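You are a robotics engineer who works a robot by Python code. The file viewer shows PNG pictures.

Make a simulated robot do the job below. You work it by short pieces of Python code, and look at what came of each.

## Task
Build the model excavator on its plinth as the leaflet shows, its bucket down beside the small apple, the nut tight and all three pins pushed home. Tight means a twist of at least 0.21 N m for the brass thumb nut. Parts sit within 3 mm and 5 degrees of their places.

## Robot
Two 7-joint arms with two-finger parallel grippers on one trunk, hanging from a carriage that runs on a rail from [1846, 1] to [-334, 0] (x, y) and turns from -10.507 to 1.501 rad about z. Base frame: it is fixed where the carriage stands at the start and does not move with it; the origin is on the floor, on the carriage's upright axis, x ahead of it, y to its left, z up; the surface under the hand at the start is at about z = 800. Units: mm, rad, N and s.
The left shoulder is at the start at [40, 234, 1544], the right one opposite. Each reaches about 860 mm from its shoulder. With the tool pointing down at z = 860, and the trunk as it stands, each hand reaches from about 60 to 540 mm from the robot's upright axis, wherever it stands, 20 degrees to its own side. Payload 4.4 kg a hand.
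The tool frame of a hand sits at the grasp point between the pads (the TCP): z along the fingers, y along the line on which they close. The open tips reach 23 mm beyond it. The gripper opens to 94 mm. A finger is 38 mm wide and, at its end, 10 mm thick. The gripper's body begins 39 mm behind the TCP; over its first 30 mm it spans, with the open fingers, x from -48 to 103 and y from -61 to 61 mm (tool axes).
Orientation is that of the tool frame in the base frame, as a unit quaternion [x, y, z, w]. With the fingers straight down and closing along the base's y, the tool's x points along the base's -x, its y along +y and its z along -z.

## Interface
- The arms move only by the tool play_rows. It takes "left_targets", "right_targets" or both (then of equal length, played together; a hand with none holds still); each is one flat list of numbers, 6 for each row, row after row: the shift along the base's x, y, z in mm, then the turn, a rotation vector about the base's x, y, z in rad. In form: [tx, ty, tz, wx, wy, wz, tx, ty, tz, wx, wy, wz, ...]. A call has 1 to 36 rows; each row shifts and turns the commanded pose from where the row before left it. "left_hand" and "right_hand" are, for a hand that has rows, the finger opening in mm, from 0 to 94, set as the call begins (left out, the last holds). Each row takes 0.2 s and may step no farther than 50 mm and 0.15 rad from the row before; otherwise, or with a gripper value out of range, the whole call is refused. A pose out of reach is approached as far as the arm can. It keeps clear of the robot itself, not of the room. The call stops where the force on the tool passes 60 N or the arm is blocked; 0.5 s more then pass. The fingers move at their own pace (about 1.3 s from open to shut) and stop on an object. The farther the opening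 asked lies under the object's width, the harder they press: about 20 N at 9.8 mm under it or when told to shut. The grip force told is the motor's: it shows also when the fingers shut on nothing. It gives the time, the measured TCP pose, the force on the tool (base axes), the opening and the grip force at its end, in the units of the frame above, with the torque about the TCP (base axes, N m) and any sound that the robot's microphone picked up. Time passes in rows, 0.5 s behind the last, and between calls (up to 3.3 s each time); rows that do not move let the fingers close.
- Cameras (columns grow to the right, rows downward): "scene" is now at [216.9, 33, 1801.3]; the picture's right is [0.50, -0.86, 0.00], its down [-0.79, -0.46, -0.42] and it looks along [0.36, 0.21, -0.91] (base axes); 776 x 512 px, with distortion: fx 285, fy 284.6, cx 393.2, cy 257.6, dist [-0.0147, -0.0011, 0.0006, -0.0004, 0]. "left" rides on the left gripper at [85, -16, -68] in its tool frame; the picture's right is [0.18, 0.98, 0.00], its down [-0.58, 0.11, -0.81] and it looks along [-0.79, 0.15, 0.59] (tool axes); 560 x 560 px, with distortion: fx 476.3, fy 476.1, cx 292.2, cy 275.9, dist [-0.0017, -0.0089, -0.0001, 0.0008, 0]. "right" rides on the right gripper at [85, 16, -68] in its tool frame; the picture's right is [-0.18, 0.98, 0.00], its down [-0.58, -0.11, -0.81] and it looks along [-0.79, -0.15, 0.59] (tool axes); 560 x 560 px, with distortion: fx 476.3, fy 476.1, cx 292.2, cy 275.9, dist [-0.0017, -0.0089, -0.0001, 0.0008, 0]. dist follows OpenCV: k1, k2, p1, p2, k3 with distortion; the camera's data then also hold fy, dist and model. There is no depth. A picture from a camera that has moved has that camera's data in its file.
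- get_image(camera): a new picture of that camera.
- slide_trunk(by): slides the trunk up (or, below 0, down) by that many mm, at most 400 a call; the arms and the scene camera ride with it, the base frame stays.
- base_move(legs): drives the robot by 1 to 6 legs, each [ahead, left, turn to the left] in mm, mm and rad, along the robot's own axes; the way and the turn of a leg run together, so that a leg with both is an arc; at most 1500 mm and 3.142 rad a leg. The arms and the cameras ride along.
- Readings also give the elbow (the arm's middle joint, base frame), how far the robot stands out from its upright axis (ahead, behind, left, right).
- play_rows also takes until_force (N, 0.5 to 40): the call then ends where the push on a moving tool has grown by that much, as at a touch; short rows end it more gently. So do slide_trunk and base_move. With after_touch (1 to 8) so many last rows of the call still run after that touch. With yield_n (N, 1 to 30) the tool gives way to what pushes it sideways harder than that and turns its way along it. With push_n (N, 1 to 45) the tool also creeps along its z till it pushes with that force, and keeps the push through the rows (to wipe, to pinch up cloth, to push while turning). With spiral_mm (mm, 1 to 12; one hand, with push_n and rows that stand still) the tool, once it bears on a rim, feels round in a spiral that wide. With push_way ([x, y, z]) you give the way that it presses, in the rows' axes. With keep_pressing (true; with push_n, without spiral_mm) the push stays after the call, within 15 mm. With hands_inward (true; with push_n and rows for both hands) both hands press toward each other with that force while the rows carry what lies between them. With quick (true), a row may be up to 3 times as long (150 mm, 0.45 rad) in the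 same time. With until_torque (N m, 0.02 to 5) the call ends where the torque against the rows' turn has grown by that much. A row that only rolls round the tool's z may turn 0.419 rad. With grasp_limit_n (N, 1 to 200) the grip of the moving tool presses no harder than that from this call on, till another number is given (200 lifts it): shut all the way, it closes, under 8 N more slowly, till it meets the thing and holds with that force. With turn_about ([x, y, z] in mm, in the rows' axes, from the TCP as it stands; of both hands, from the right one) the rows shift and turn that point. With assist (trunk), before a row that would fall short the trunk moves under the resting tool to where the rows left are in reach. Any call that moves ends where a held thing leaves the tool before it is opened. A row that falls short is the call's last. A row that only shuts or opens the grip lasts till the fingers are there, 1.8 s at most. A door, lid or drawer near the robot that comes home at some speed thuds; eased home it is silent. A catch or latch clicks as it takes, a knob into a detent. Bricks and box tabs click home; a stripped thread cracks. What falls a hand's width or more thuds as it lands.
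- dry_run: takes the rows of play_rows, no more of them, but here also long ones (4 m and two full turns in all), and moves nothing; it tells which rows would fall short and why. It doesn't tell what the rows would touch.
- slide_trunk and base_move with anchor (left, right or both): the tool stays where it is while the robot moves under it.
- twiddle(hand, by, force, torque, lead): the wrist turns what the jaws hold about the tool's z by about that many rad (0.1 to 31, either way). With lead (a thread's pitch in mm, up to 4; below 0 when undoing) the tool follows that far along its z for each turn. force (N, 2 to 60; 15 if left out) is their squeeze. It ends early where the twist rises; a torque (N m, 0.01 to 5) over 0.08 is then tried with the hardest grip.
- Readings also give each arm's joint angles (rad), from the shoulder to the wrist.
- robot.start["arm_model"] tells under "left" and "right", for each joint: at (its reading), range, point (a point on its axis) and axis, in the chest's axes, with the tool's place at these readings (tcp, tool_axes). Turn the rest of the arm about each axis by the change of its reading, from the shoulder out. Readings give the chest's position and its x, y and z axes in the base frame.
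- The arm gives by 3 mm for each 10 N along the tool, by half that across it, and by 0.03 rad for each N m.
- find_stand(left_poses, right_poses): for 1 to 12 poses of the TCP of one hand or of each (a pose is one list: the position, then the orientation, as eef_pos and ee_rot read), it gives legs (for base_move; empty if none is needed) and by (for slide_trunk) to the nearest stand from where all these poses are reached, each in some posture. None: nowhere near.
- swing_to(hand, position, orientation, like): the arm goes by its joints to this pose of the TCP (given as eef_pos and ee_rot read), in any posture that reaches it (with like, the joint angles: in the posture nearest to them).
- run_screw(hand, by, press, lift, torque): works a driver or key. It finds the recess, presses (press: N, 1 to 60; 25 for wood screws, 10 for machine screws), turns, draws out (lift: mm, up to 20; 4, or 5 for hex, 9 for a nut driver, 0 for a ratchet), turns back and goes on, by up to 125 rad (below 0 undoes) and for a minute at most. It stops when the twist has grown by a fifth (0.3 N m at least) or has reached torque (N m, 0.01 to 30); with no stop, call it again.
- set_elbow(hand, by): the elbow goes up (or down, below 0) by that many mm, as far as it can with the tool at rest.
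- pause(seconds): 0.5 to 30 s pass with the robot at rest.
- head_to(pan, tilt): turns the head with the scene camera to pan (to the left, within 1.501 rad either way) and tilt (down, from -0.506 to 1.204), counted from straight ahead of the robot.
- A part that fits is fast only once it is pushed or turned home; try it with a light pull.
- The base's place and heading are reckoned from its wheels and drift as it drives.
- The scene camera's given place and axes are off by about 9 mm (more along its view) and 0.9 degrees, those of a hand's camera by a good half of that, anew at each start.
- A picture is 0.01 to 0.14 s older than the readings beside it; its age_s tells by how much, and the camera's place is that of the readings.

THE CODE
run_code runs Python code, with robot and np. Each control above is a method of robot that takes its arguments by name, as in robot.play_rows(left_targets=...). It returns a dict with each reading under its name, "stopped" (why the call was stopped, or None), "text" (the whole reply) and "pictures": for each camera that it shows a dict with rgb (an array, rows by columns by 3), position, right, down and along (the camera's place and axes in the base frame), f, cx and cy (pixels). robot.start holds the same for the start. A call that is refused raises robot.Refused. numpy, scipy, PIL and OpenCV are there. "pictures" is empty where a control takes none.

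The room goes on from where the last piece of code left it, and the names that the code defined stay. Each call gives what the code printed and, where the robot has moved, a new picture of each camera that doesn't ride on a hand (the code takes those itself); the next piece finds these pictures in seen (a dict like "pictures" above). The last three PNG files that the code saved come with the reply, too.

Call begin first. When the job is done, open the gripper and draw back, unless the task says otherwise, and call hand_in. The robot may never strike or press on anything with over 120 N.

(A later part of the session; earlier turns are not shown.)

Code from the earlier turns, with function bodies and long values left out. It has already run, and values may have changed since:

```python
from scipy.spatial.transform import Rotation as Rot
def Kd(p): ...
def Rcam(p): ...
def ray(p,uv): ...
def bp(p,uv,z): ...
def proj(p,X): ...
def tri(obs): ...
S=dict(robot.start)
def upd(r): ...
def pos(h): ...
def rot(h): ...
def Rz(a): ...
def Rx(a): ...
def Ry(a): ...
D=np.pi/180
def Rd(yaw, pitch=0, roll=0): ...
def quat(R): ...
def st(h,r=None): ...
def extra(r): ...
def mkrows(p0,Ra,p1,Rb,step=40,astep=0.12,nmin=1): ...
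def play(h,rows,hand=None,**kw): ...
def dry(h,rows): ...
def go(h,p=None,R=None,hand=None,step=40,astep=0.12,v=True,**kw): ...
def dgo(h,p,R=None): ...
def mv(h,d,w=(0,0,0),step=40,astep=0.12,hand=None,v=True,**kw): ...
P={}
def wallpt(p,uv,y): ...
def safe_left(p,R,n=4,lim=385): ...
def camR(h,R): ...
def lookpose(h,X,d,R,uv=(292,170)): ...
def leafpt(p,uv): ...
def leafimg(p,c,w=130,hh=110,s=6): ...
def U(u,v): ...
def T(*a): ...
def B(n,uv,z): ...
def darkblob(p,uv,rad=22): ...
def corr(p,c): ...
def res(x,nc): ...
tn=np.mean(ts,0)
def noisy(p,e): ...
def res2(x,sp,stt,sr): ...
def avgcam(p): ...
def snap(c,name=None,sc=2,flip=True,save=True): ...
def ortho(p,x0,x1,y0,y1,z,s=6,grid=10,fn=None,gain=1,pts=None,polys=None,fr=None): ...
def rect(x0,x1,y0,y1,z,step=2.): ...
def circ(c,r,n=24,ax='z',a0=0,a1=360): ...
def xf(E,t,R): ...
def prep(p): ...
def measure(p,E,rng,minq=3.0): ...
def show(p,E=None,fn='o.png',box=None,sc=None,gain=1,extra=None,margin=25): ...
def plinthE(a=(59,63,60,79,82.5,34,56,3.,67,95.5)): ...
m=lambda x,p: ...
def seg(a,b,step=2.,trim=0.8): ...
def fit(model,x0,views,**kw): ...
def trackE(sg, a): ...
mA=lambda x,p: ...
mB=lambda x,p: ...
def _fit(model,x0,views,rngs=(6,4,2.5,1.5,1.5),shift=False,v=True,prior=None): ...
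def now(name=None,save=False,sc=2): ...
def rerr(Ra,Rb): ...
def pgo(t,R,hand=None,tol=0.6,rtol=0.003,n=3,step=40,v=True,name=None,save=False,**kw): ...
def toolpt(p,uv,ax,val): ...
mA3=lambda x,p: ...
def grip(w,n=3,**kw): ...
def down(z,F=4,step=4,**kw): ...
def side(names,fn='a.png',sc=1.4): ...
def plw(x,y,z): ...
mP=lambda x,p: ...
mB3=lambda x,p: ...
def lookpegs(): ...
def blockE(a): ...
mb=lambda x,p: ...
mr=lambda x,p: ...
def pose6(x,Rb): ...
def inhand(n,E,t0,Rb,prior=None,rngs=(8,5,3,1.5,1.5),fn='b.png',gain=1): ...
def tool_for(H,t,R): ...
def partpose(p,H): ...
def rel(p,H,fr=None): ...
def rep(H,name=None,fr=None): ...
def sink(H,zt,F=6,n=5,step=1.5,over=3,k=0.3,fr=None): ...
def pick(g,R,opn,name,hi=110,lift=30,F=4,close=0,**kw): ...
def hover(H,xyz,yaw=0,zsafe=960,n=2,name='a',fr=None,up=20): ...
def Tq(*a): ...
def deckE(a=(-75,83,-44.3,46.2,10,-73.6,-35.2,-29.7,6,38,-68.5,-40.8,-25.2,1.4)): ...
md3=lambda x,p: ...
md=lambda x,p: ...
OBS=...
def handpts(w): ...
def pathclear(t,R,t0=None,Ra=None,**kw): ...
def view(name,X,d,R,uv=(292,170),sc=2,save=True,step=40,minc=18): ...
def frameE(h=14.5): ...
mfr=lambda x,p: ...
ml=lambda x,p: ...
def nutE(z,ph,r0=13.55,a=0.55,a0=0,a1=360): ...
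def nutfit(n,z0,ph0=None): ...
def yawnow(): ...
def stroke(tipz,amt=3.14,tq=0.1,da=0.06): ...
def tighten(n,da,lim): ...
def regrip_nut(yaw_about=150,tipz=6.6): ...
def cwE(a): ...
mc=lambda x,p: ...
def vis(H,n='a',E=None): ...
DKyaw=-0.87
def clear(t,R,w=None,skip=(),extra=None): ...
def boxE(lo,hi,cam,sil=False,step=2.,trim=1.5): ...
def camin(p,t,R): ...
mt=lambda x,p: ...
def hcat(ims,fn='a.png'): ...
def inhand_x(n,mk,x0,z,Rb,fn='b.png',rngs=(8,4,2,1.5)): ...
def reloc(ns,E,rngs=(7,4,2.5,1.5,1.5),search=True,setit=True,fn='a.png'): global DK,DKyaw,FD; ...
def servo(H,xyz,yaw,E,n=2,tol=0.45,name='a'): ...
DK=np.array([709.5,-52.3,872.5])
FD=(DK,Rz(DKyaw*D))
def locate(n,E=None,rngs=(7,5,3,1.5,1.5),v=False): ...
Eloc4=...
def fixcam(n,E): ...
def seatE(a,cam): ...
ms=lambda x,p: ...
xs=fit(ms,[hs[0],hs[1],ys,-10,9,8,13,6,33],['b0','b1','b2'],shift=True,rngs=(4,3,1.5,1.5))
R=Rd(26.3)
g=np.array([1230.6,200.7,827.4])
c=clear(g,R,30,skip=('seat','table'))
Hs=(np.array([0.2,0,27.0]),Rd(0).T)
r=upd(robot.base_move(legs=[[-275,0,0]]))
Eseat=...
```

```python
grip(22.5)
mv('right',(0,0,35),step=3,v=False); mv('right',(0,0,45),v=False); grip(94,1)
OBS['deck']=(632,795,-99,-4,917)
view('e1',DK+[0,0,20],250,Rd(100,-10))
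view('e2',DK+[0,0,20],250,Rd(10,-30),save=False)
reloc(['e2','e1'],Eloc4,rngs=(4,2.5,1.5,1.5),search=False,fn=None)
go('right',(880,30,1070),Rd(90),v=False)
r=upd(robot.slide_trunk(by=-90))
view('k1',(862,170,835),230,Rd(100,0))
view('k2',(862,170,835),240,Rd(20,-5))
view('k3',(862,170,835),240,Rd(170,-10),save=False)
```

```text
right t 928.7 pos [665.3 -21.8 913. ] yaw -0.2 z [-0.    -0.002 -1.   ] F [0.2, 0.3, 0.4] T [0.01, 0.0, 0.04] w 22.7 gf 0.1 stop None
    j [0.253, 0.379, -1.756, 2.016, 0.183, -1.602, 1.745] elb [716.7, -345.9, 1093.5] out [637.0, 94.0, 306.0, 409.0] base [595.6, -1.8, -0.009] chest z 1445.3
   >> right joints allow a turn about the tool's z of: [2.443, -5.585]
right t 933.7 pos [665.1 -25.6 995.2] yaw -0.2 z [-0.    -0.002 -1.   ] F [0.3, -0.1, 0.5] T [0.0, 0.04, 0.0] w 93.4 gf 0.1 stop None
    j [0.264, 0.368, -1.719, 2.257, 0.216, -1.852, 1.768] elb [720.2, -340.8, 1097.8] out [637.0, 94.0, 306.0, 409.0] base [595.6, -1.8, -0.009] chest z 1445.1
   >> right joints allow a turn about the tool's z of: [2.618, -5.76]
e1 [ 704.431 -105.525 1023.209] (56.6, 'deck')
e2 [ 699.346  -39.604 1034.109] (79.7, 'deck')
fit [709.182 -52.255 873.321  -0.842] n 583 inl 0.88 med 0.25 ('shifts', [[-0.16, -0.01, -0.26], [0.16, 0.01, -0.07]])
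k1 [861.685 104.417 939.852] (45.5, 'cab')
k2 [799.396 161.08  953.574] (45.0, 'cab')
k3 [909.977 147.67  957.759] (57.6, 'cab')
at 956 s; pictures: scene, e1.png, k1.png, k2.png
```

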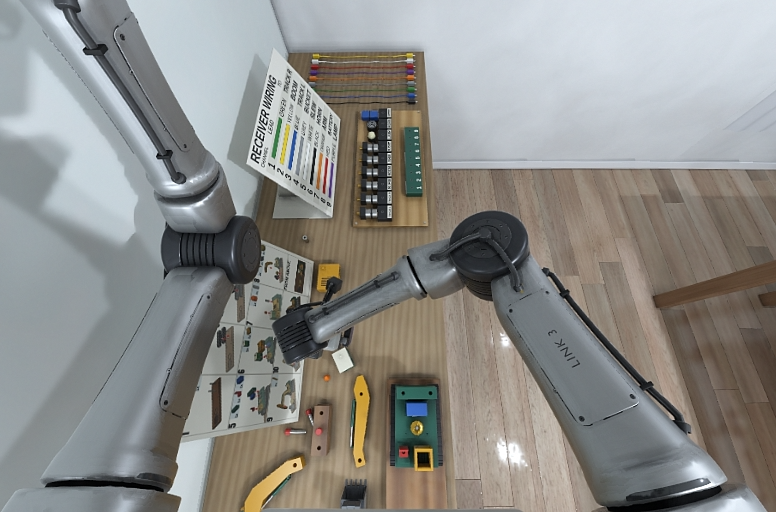

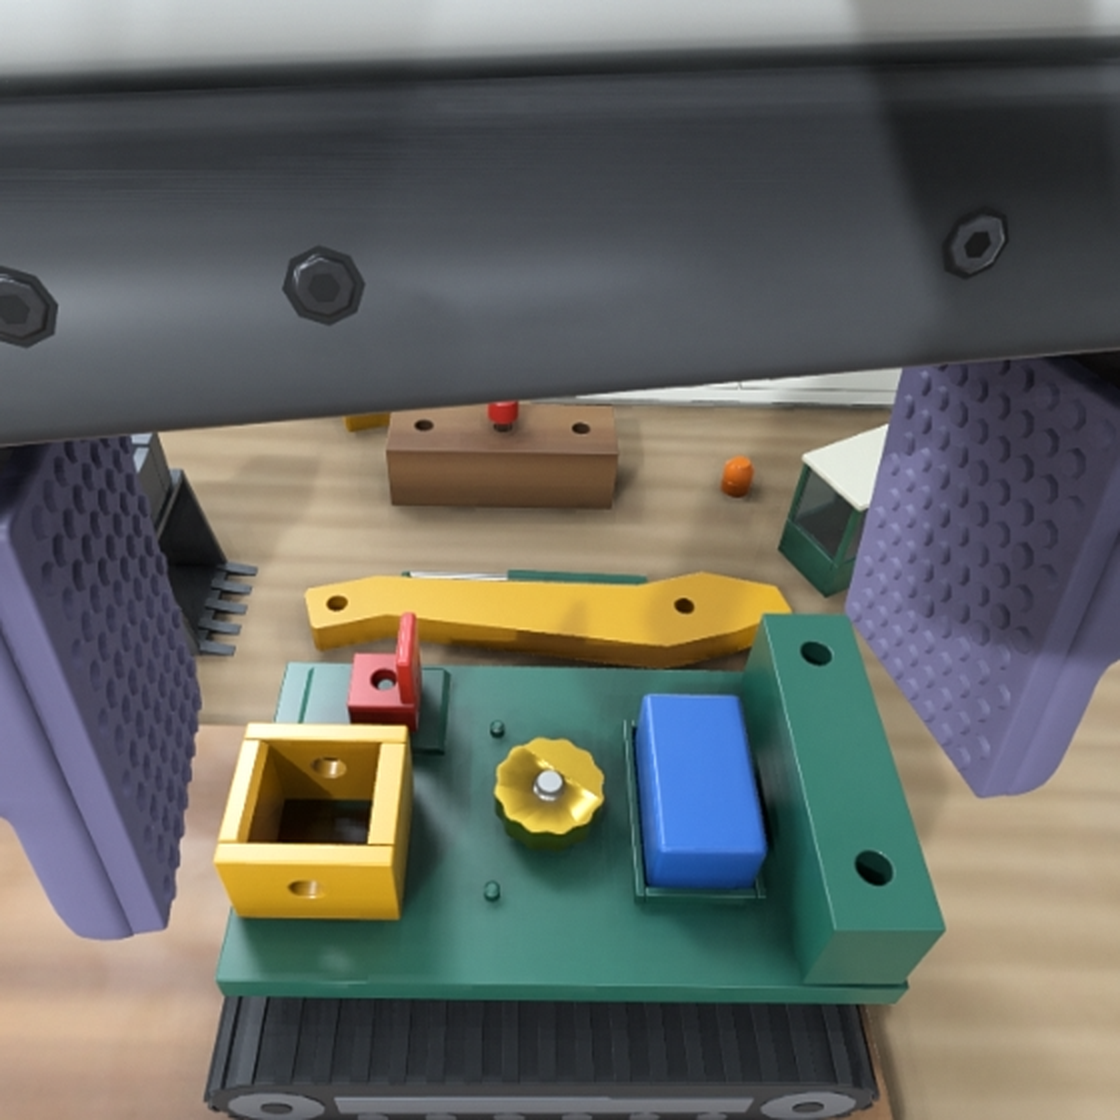

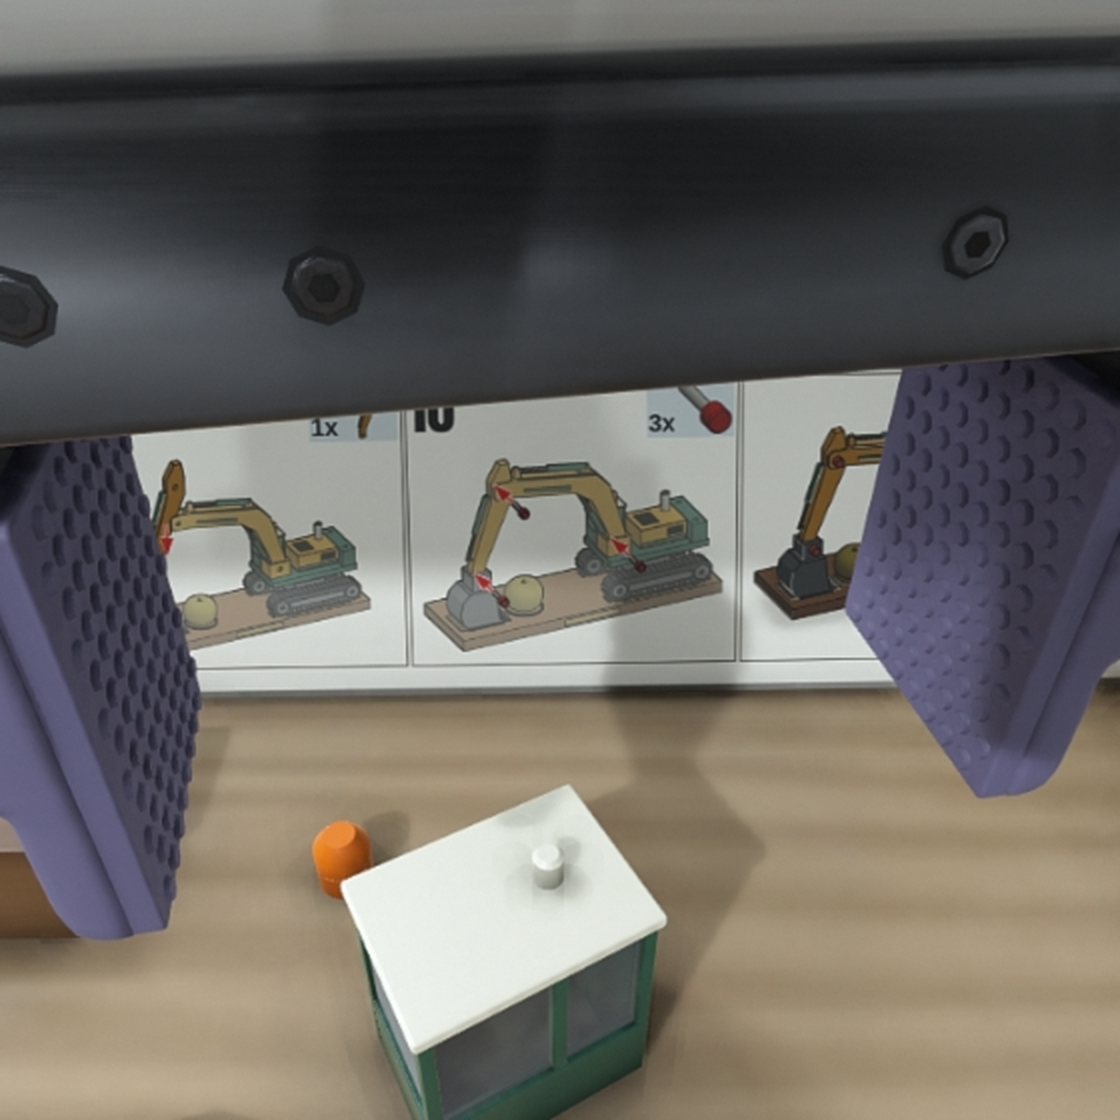

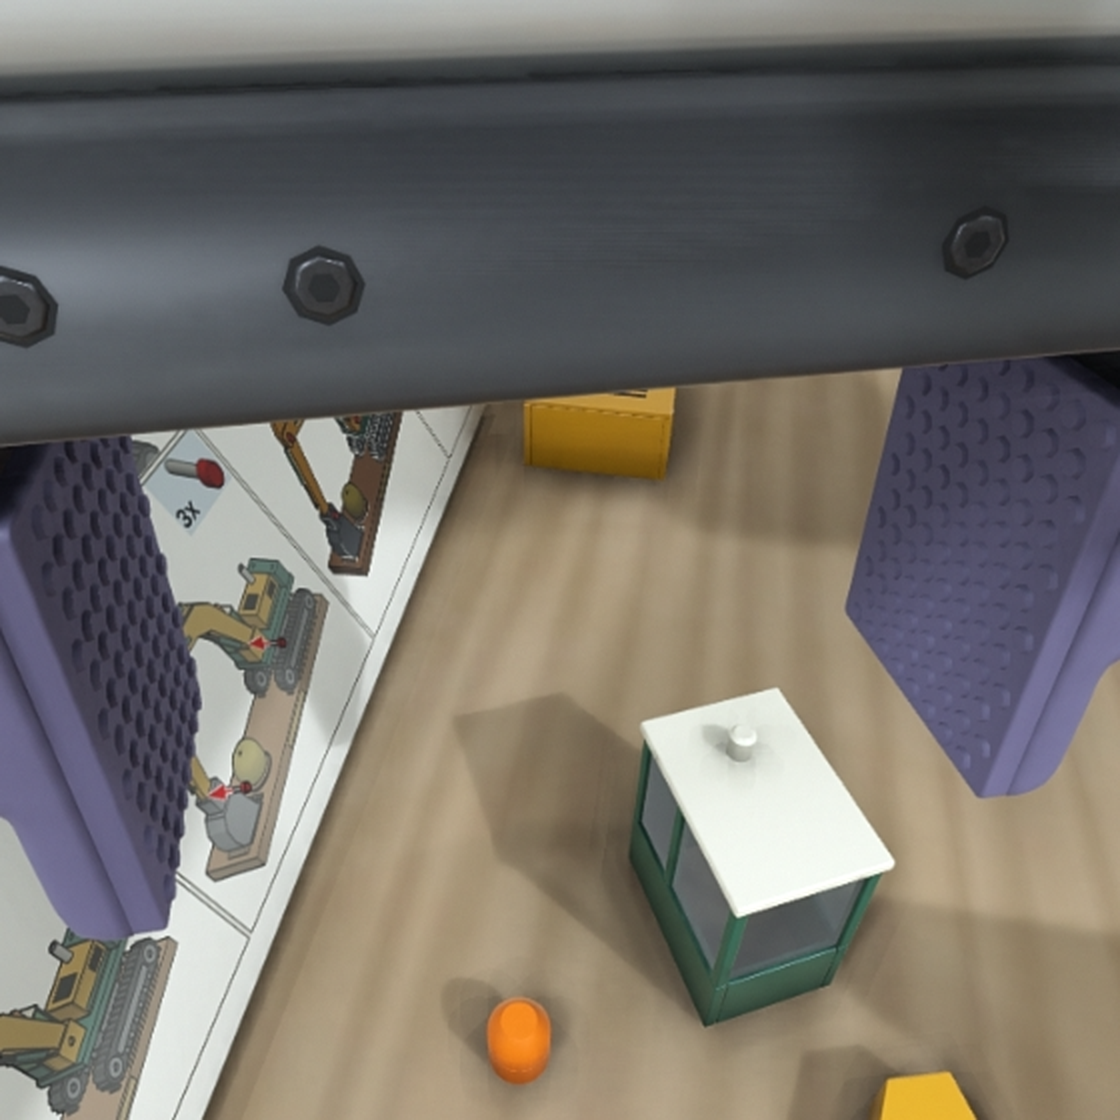

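```python
DK[2]=872.7; FD=(DK,Rz(DKyaw*D))
a=ortho('e1',-70,-20,10,48,25.3,10,10,None,1.3,fr=FD,polys=[[(-53,20),(-35,20),(-35,38),(-53,38)]]); b=ortho('e2',-70,-20,10,48,25.3,10,10,None,1.3,fr=FD,polys=[[(-53,20),(-35,20),(-35,38),(-53,38)]]); hcat([a,b],'b.png')
q=[T('k1',(341,884),'k2',(736,912)),T('k1',(568,785),'k2',(641,724)),T('k1',(667,917),'k2',(778,688)),T('k1',(414,1046),'k2',(895,860))]
pg=T('k1',(547,853),'k2',(743,733)); BEA=T('k1',(341,834),'k2',(519,1019))
c=np.mean(q,0); d=q[1]+q[2]-q[0]-q[3]; yk=np.degrees(np.arctan2(d[1],d[0])); t0=np.r_[c[:2],800.6]; R_0=Rz(yk*D)
print(yk,[ (R_0.T@(x-t0)).round(1) for x in q+[pg,bp(P['k2'],U(706,1025),800.6),bp(P['k2'],U(830,985),800.6),bp(P['k2'],U(630,860),800.6),bp(P['k1'],U(641,1066),800.6)]])
def cabE(a,cam):
    hx,hy,h,x0,x1,w,px,py,ph=a
    E=[boxE((-hx,-hy,h-2),(hx,hy,h),cam,True),circ((px,py,ph),2.2,12)]
    if cam[0]<x0: E+=[seg((x0,-w,0),(x0,w,0))]
    if cam[0]>x1: E+=[seg((x1,-w,0),(x1,w,0))]
    for s in(-1,1):
        if s*cam[1]>w: E+=[seg((x0,s*w,0),(x1,s*w,0))]
        for xx,vis_ in((x0,cam[0]<x0),(x1,cam[0]>x1)):
            if vis_!=(s*cam[1]>w): E+=[seg((xx,s*w,0),(xx,s*w,35))]
    return np.vstack(E)
pp=R_0.T@(pg-t0)
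mk=lambda x,p: xf(cabE(x[3:],camin(p,t0,R_0)),np.r_[x[:2],800.6],Rz(x[2]*D))
xk=fit(mk,[c[0],c[1],yk,24,17,c[2]-800.6,-23,23,16,pp[0],pp[1],pp[2]],['k1','k2','k3'],shift=True,rngs=(5,3,1.5,1.5))
hcat([show(n,mk(xk,P[n]),None,sc=3,margin=10) for n in('k1','k2','k3')],'a.png')
```

```text
[821.158 127.553 856.321] [0.4, 0.4]
[864.698 150.12  856.714] [0.3, 0.2]
[881.112 118.514 857.398] [0.2, 0.1]
[837.63   95.86  857.773] [0.0, 0.0]
[859.825 127.71  864.269] [0.4, 0.3]
[809.826 169.04  817.951] [0.3, 0.3]
27.45894823630257 [array([-24.5,  17.9,  55.7]), array([24.5, 17.8, 56.1]), array([ 24.5, -17.8,  56.8]), array([-24.5, -17.9,  57.2]), array([ 9.9,  0.2, 63.7]), array([-23.1,  15.9,   0. ]), array([-23.6, -17.3,   0. ]), array([23.1, 16.6,  0. ]), array([ 23.9, -16.1,   0. ])]
fit [851.04  123.417  27.533  25.013  18.015  56.033 -23.781  23.953  16.829  10.284  -0.013  61.163] n 467 inl 0.90 med 0.13 ('shifts', [[0.09, -0.03, 0.31], [-0.32, 0.35, -0.33], [0.22, -0.32, -0.32]])
at 956 s; pictures: b.png, a.png
```

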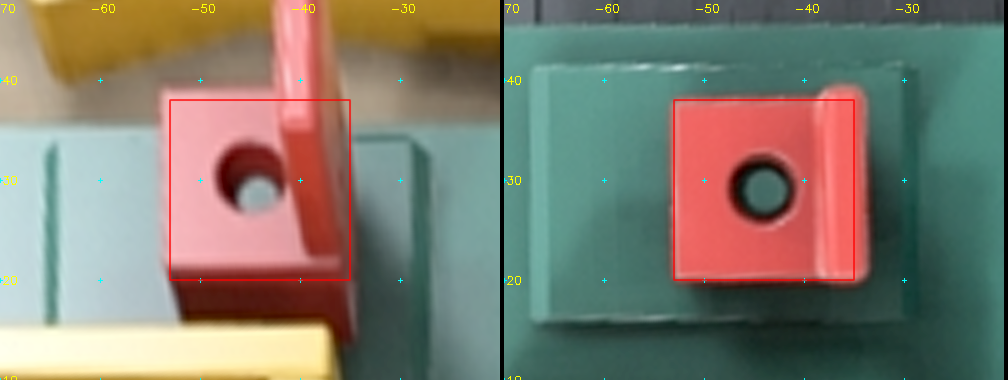

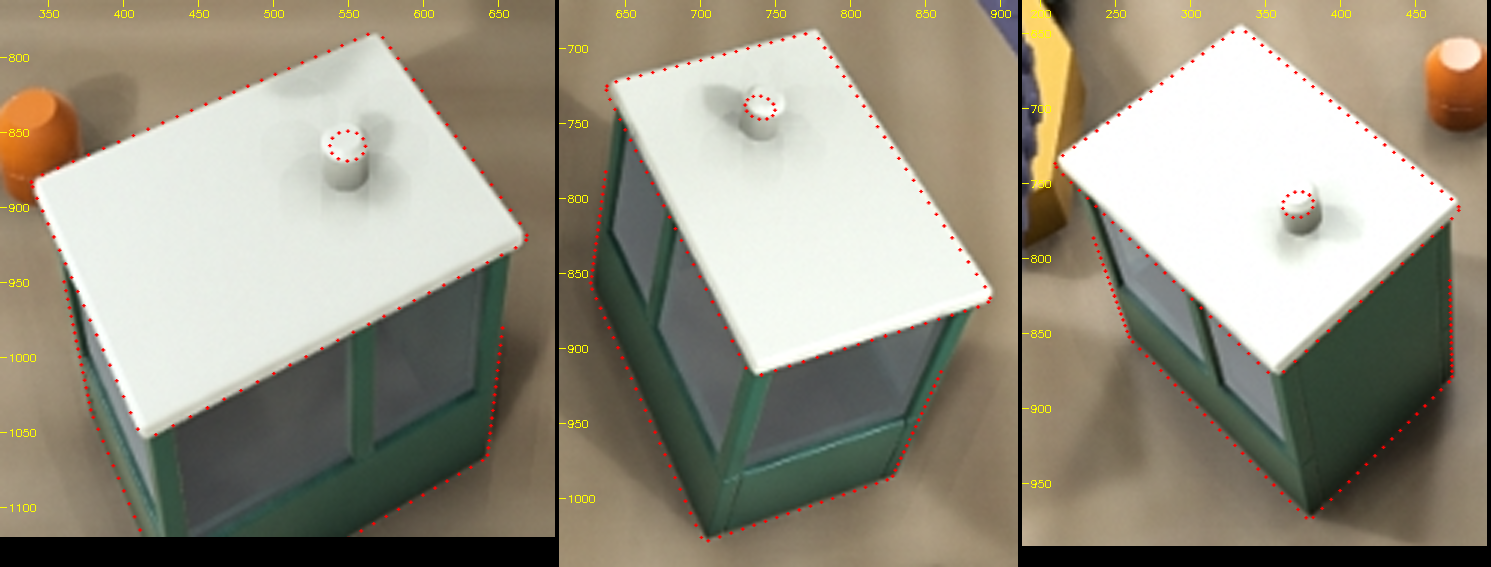

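```python
KA=xk[3:].copy(); KA[6:]=[10,0,63.5]
OBS['cab']=(818,884,93,153,866)
R=Rd(27.5); g=np.array([851.05,123.4,859.0])
go('right',(870,120,960),Rd(100),v=False)
p=pick(g,R,48,'cab',hi=85,lift=30)
if p:
    E=cabE(KA,Rd(0)@(tn-np.array([0,0,58.4])))
    E=np.vstack([E,seg((-25,-17,56),(-25,17,56))])
    Hk=inhand('cab',E,[0,0,58.4],Rd(0).T,prior=[.01,.3,.6,.3,.3,.3])
```

```text
err [-0.91  0.91 -0.2 ] [2.4 6.9 3.7] mrad
  err [ 0.47 -0.93 -0.34] [-5.4 -1.6  4.3] mrad
  err [-0.08  1.21 -0.75] [-6.1 -1.5  4.6] mrad
  err [ 0.77 -0.54  0.34] [ 2.7 -2.2  2.1] mrad
right t 972.9 pos [851.  123.7 858.2] yaw 27.3 z [ 0.007 -0.002 -1.   ] F [0.1, -1.4, -0.4] T [0.02, 0.01, -0.04] w 35.1 gf 20.2 stop None
    j [0.684, -0.016, -1.698, 1.588, 0.677, -1.52, 1.204] elb [866.2, -203.0, 1064.7] out [638.0, 94.0, 306.0, 293.0] base [595.6, -1.8, -0.009] chest z 1355.6
   >> right joints allow a turn about the tool's z of: [2.443, -4.712]
at grip [-0.522 -0.27  -0.374]
F [0.1, 0.2, 0.2] [-0.02, -0.02, -0.03] w 35.1
fit [-1.597 -0.009 58.475  0.282 -1.429  0.42 ] n 93 inl 0.84 med 0.18
at 976 s; pictures: scene, b.png
```

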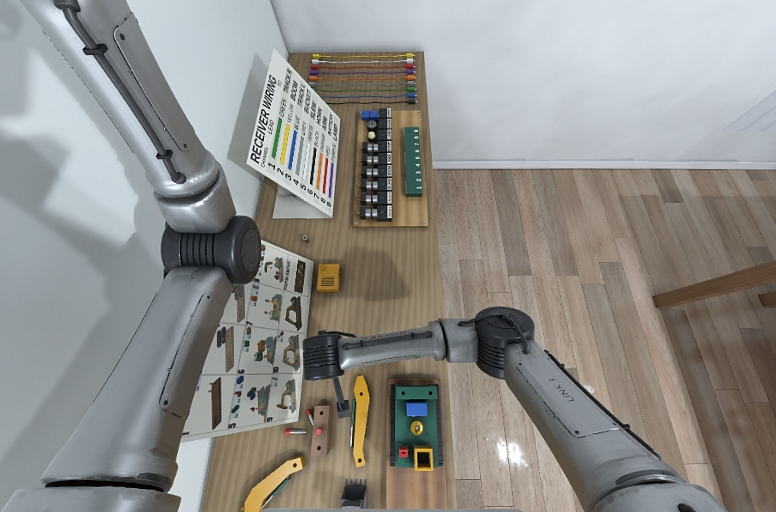

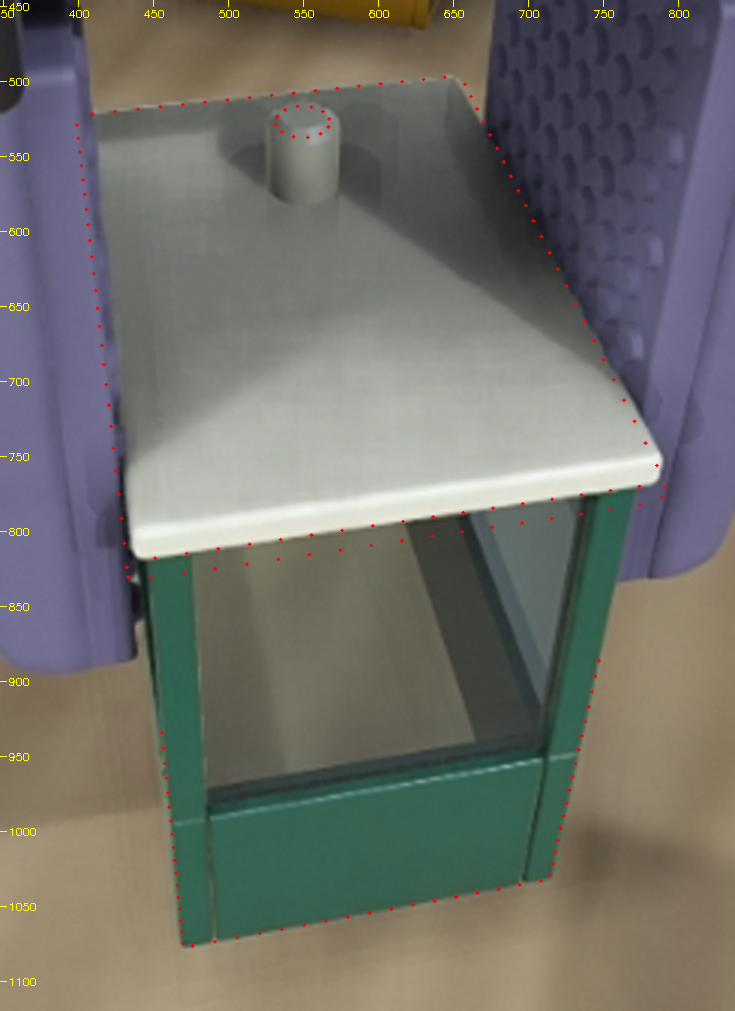

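```python
pgk=P['cab_g']; Rk=pgk['tR'].T@Rz(27.5*D); print(Rot.from_matrix(Rk@Rd(0)).as_rotvec()/D, pgk['tR'].T@(np.array([851.04,123.4,800.6])-pgk['tp']))
E=np.vstack([seg((-24,-16,0),(-24,16,0)),seg((-24,-17,0),(-24,-17,40)),seg((-24,17,0),(-24,17,40)),seg((25,-15,56.3),(25,15,56.3)),seg((-25,-17,54),(-25,17,54))])
Hk=inhand('cab',E,[0,0,58.2],Rk,prior=[.01,.1,1,2,2,2],rngs=(6,3,1.5,1.5))
Hk0=inhand('cab_g',E,[0,0,58.2],Rk,prior=[.01,.1,1,2,2,2],rngs=(6,3,1.5,1.5),fn=None)
del OBS['cab']
mv('right',(0,-20,40),step=15,v=False)
r=upd(robot.slide_trunk(by=90))
p=hover(Hk,(-48.3,29,52),fr=FD,zsafe=1010,n=0)
Ecab=np.vstack([seg((-75,46.8,10),(-45,46.8,10),2),seg((-75,-44.7,10),(-75,46.8,10),3),rect(-73.9,-35,-30.3,6.3,38.2),seg((-41,-25,38.2),(-41,1,38.2)),seg((-68,-25.4,38.2),(-41,-25.4,38.2))])
a,o=vis(Hk,'a',Ecab); show('a',xf(Ecab,o,FD[1]),'a.png',box=(0,330,1120,1120));
```

```text
[-0.285  0.129 -0.246] [-0.447  0.293 58.026]
fit [-1.86   0.157 59.207 -0.049 -0.091  0.291] n 87 inl 0.98 med 0.16 
fit [-1.906  0.151 59.251  0.035 -0.109  0.211] n 87 inl 0.98 med 0.09 
  err [ 1.14 -0.25 -0.02] [-0.2  2.6  1.8] mrad
fit [709.011 -51.75  872.724] n 89 inl 0.73 med 0.28 
by sight [-49.06  28.85  52.05] [ 0.02 -0.15 -0.1 ] cam shift [-0.17  0.5   0.02]
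at 984 s; pictures: scene, b.png, a.png
```

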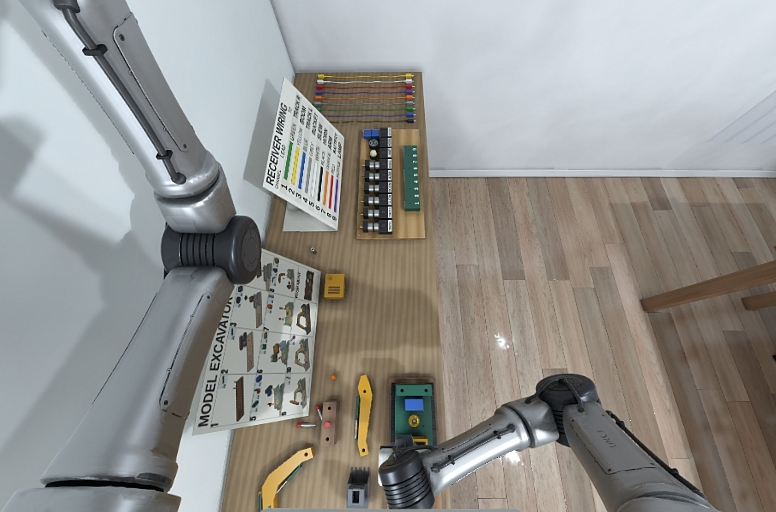

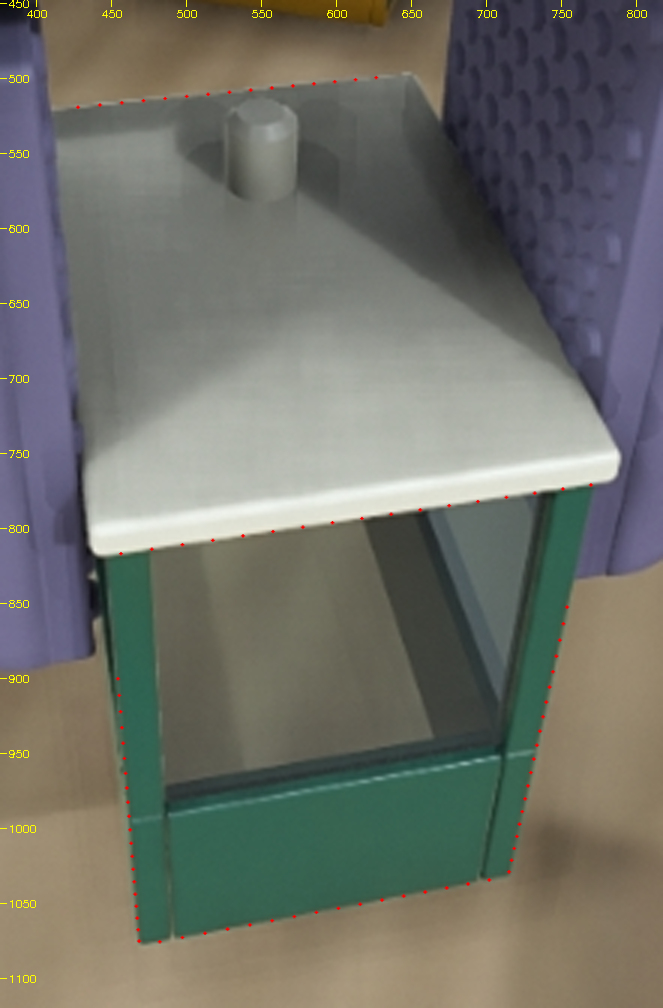

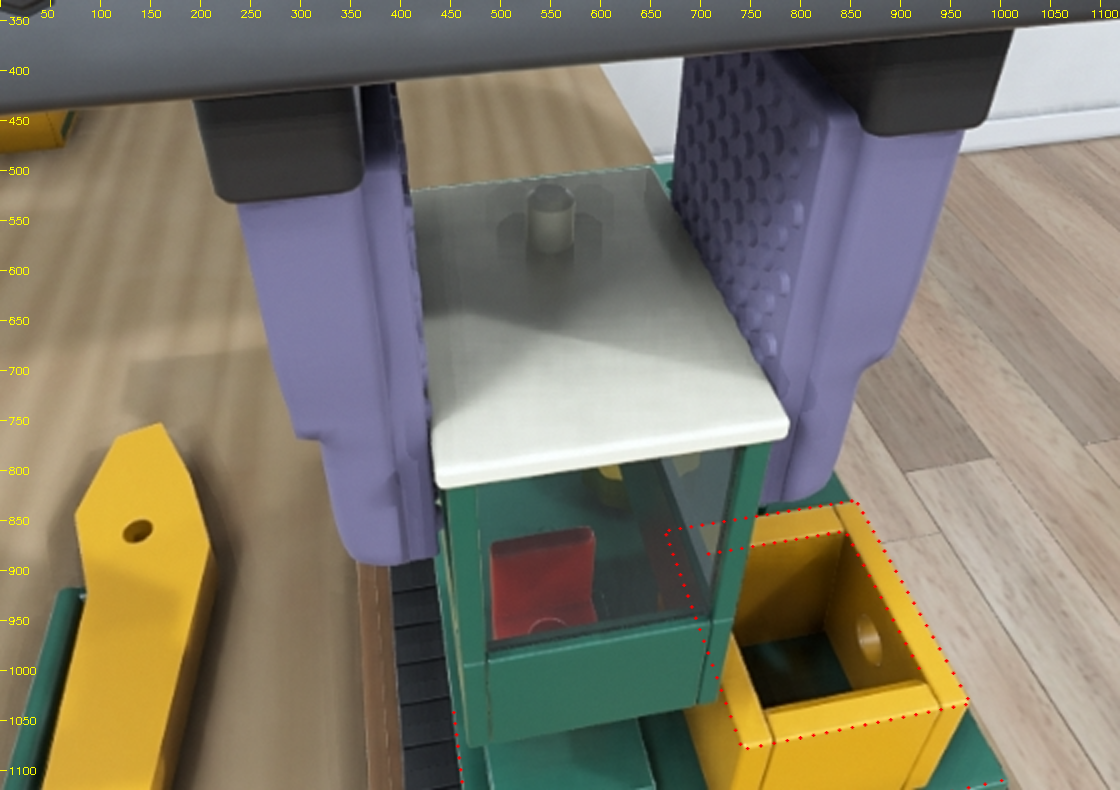

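```python
Hk=(np.array([-1.2,0.15,58.5]),Hk[1])
Ecab=np.vstack([seg((-75,46.8,10),(-65,46.8,10),1.5),seg((-75,-44.7,10),(-75,46.8,10),3),seg((-73.9,-30.3,38.2),(-73.9,6.3,38.2)),seg((-73.9,-30.3,38.2),(-35,-30.3,38.2)),seg((-35,-30.3,38.2),(-35,-12,38.2)),seg((-41,-25,38.2),(-41,-10,38.2)),seg((-68,-25.4,38.2),(-41,-25.4,38.2)),seg((-73.9,-30.3,10),(-73.9,-30.3,38)),seg((-73.9,6.3,10),(-73.9,6.3,38))])
if servo(Hk,(-48.3,29,19),0,Ecab):
    show('a',xf(Ecab,locate('a',Ecab),FD[1]),'b.png',box=(0,330,1120,1120))
    p=sink(Hk,10,F=3,n=1,step=1.0,over=2,fr=FD); vis(Hk,'a',Ecab)
    show('a',None,'a.png',box=(0,330,1120,1120),gain=1.3)
```

```text
fit [708.971 -51.886 872.683] n 111 inl 0.80 med 0.24 
by sight [-48.04  27.39  16.97] [-0.03 -0.1  -0.14] cam shift [-0.21  0.37 -0.02]
fit [708.439 -51.856 873.035] n 113 inl 0.85 med 0.27 
by sight [-47.91  28.54  18.16] [-0.08 -0.09 -0.2 ] cam shift [-0.74  0.4   0.34]
fit [709.286 -53.12  872.777] n 111 inl 0.82 med 0.23 
by sight [-48.01  29.6   19.11] [-0.04 -0.15 -0.1 ] cam shift [ 0.1  -0.86  0.08]
stopped part [-49.17  29.4   13.35] rot [ 0.01 -0.11 -0.16] F [0.6, 0.0, 0.3] T [-0.02, -0.01, -0.01] w 35.1
fit [708.43  -52.022 872.934] n 115 inl 0.80 med 0.25 
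by sight [-48.42  29.16  13.12] [-0.   -0.11 -0.16] cam shift [-0.75  0.23  0.23]
at 993 s; pictures: scene, b.png, a.png
```

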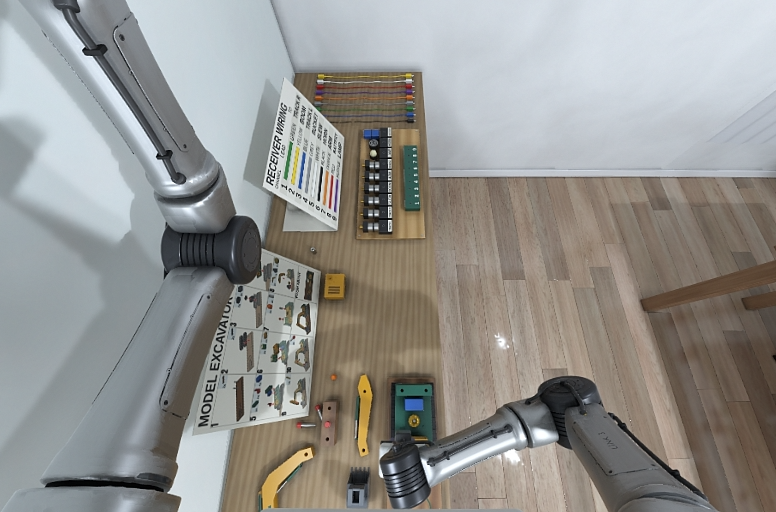

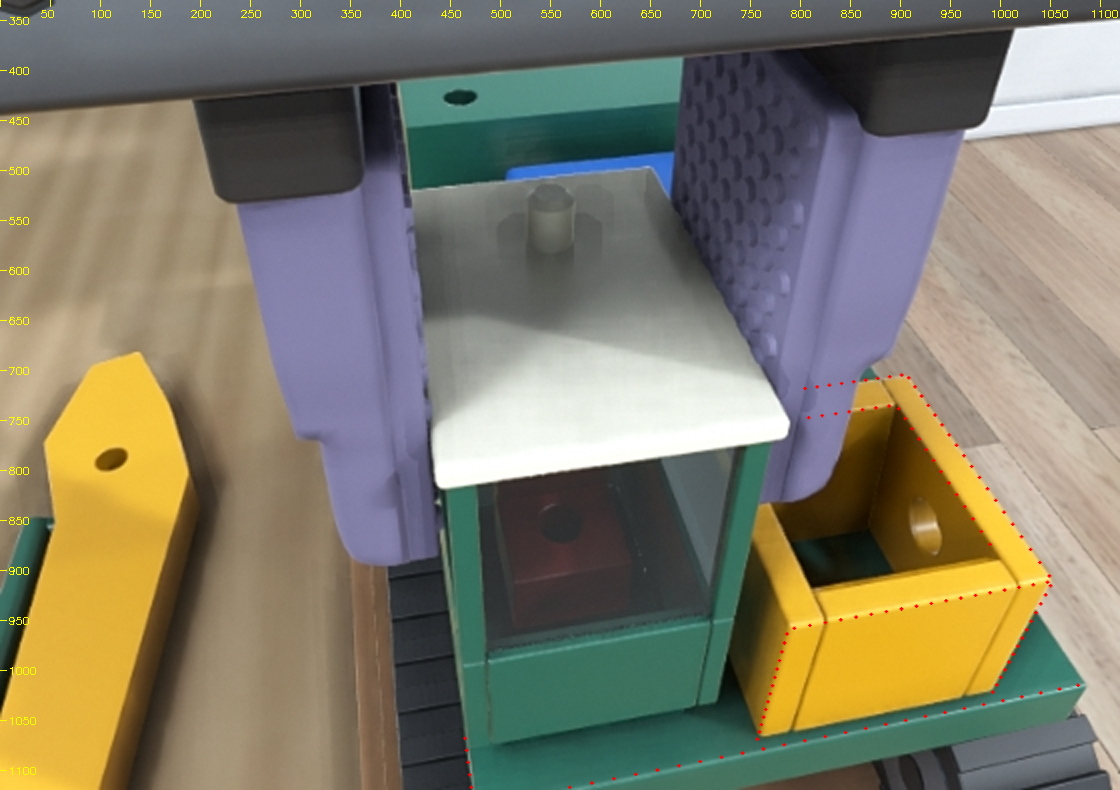

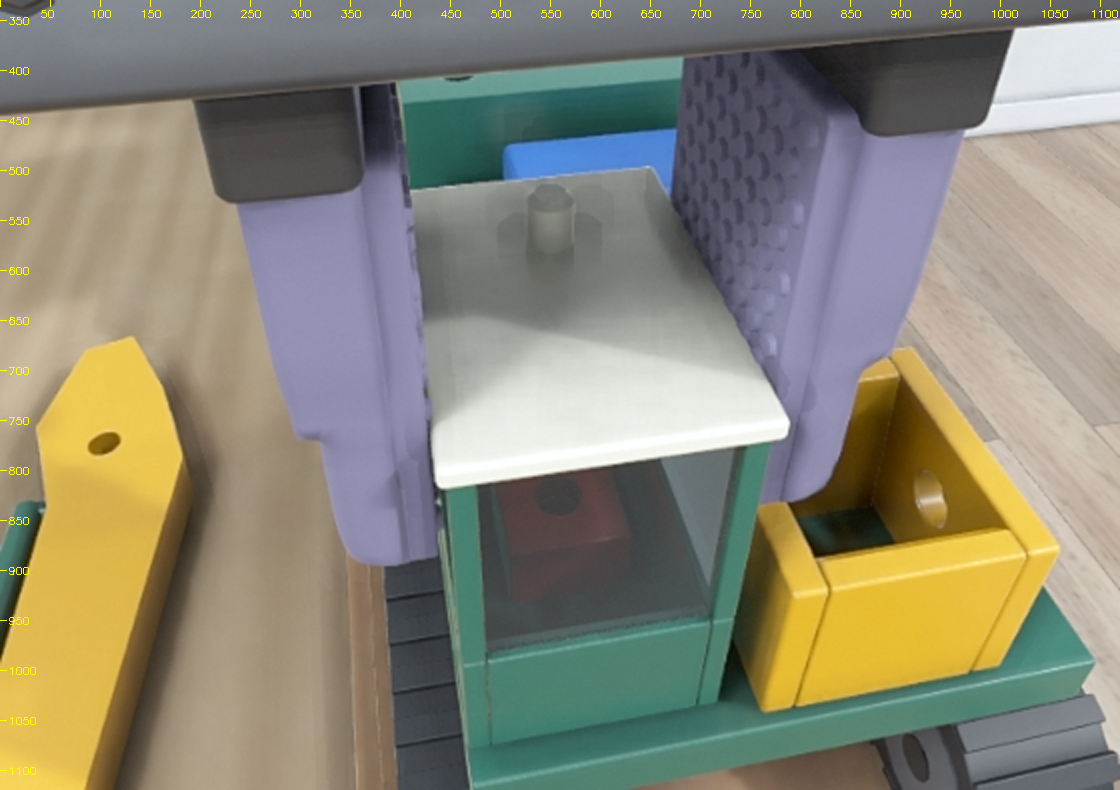

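```python
r=play('right',[[0]*6]*3+[[0,-0.25,0,0,0,0]]*4+[[0]*6]*3,push_n=2); st('right',r); a,o=vis(Hk,'a',Ecab)
if a[2]>11.3:
    r=play('right',[[0,0.25,0,0,0,0]]*8+[[0]*6]*3,push_n=2); st('right',r); a,o=vis(Hk,'a',Ecab)
print(S['right_force'])
show('a',None,'a.png',box=(0,330,1120,1120),gain=1.3);
```

```text
right t 995.4 pos [658.8 -22.7 942.9] yaw -0.9 z [ 0.004 -0.008 -1.   ] F [0.5, -0.8, 0.2] T [-0.01, -0.02, 0.01] w 35.1 gf 19.9 stop None
    j [0.367, 0.347, -1.88, 2.112, 0.25, -1.677, 1.902] elb [753.2, -334.0, 1105.0] out [637.0, 94.0, 306.0, 403.0] base [595.6, -1.8, -0.009] chest z 1445.8
   >> right joints allow a turn about the tool's z of: [2.443, -5.585]
fit [708.29  -52.875 872.054] n 116 inl 0.80 med 0.20 
by sight [-48.42  28.61  12.81] [ 0.09 -0.02 -0.16] cam shift [-0.89 -0.62 -0.65]
right t 998.2 pos [660.1 -23.  940.2] yaw -0.9 z [ 0.004 -0.008 -1.   ] F [1.7, -5.5, 3.6] T [-0.02, 0.0, -0.03] w 35.1 gf 20.0 stop None
    j [0.365, 0.346, -1.878, 2.098, 0.246, -1.667, 1.899] elb [752.0, -332.7, 1104.2] out [637.0, 94.0, 305.0, 402.0] base [595.6, -1.8, -0.009] chest z 1445.9
   >> right joints allow a turn about the tool's z of: [2.443, -5.585]
   >> heard: snap
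fit [708.528 -52.712 872.307] n 116 inl 0.79 med 0.15 
by sight [-47.42  28.4    9.6 ] [-0.1  -0.23 -0.23] cam shift [-0.65 -0.46 -0.39]
[2.1, -5.4, 3.6]
at 999 s; pictures: scene, a.png
```

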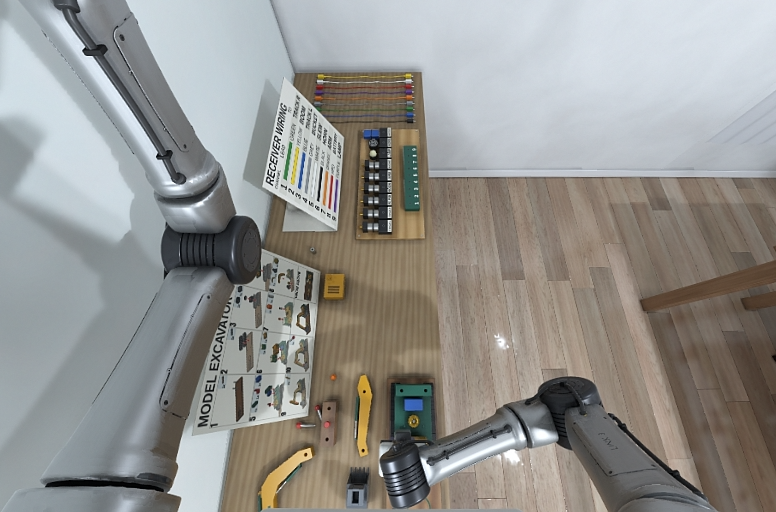

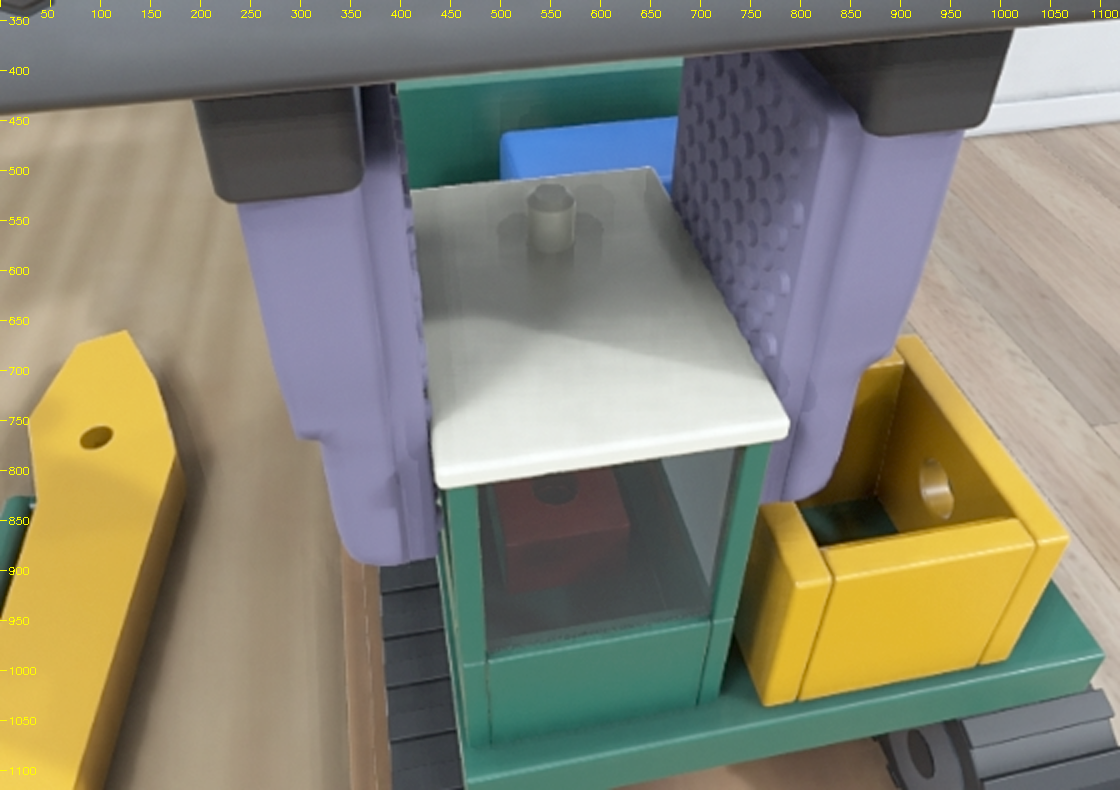

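```python
mv('right',(0.2,-0.8,0.5),v=False); now(); print(S['right_force'])
grip(46)
mv('right',(0,0,35),step=4,v=False); mv('right',(0,0,40),v=False); grip(94,1)
OBS['cabm']=(634,688,-42,-4,947)
view('e1',DK+[-30,20,30],250,Rd(60,5))
go('right',(900,30,1070),Rd(90),v=False)
r=upd(robot.slide_trunk(by=-120))
Xh=(1062,183,825)
view('h1',Xh,240,Rd(100,0))
view('h2',Xh,250,Rd(20,-5))
view('h3',Xh,240,Rd(80,-20),save=False)
```

```text
[1.4, -2.8, -0.9]
right t 1000.7 pos [658.6 -21.5 940.7] yaw -0.9 z [ 0.004 -0.008 -1.   ] F [0.3, -0.7, -0.1] T [0.01, 0.02, 0.02] w 45.8 gf 0.1 stop None
    j [0.363, 0.346, -1.88, 2.098, 0.244, -1.669, 1.899] elb [753.9, -334.6, 1103.1] out [637.0, 94.0, 306.0, 402.0] base [595.6, -1.8, -0.009] chest z 1445.9
   >> right joints allow a turn about the tool's z of: [2.443, -5.585]
right t 1004.6 pos [ 659.4  -23.5 1013.8] yaw -0.9 z [ 0.004 -0.008 -1.   ] F [0.0, -0.1, 0.9] T [0.01, 0.01, -0.03] w 94.1 gf 0.1 stop None
    j [0.375, 0.321, -1.834, 2.307, 0.295, -1.895, 1.934] elb [758.4, -326.5, 1102.5] out [637.0, 94.0, 306.0, 399.0] base [595.6, -1.8, -0.009] chest z 1446.1
   >> right joints allow a turn about the tool's z of: [2.618, -5.934]
e1 [ 624.439  -99.13  1017.578] (45.0, 'cabm')
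h1 [1059.527  112.048  937.768] (57.8, 'deck')
h2 [997.23  174.826 951.962] (57.5, 'leaf1')
h3 [1044.016  158.005  954.788] right hand would fall short: row 1, 2, 3, 4, 5, 6, 7, 8 (row 1: the arm would meet the other arm; short by 6.0 mm and 0.122 rad; another posture of the arm reaches the last pose; with assist the robot looks for a place from which the rows are in reach)
at 1017 s; pictures: scene, e1.png, h1.png, h2.png
```

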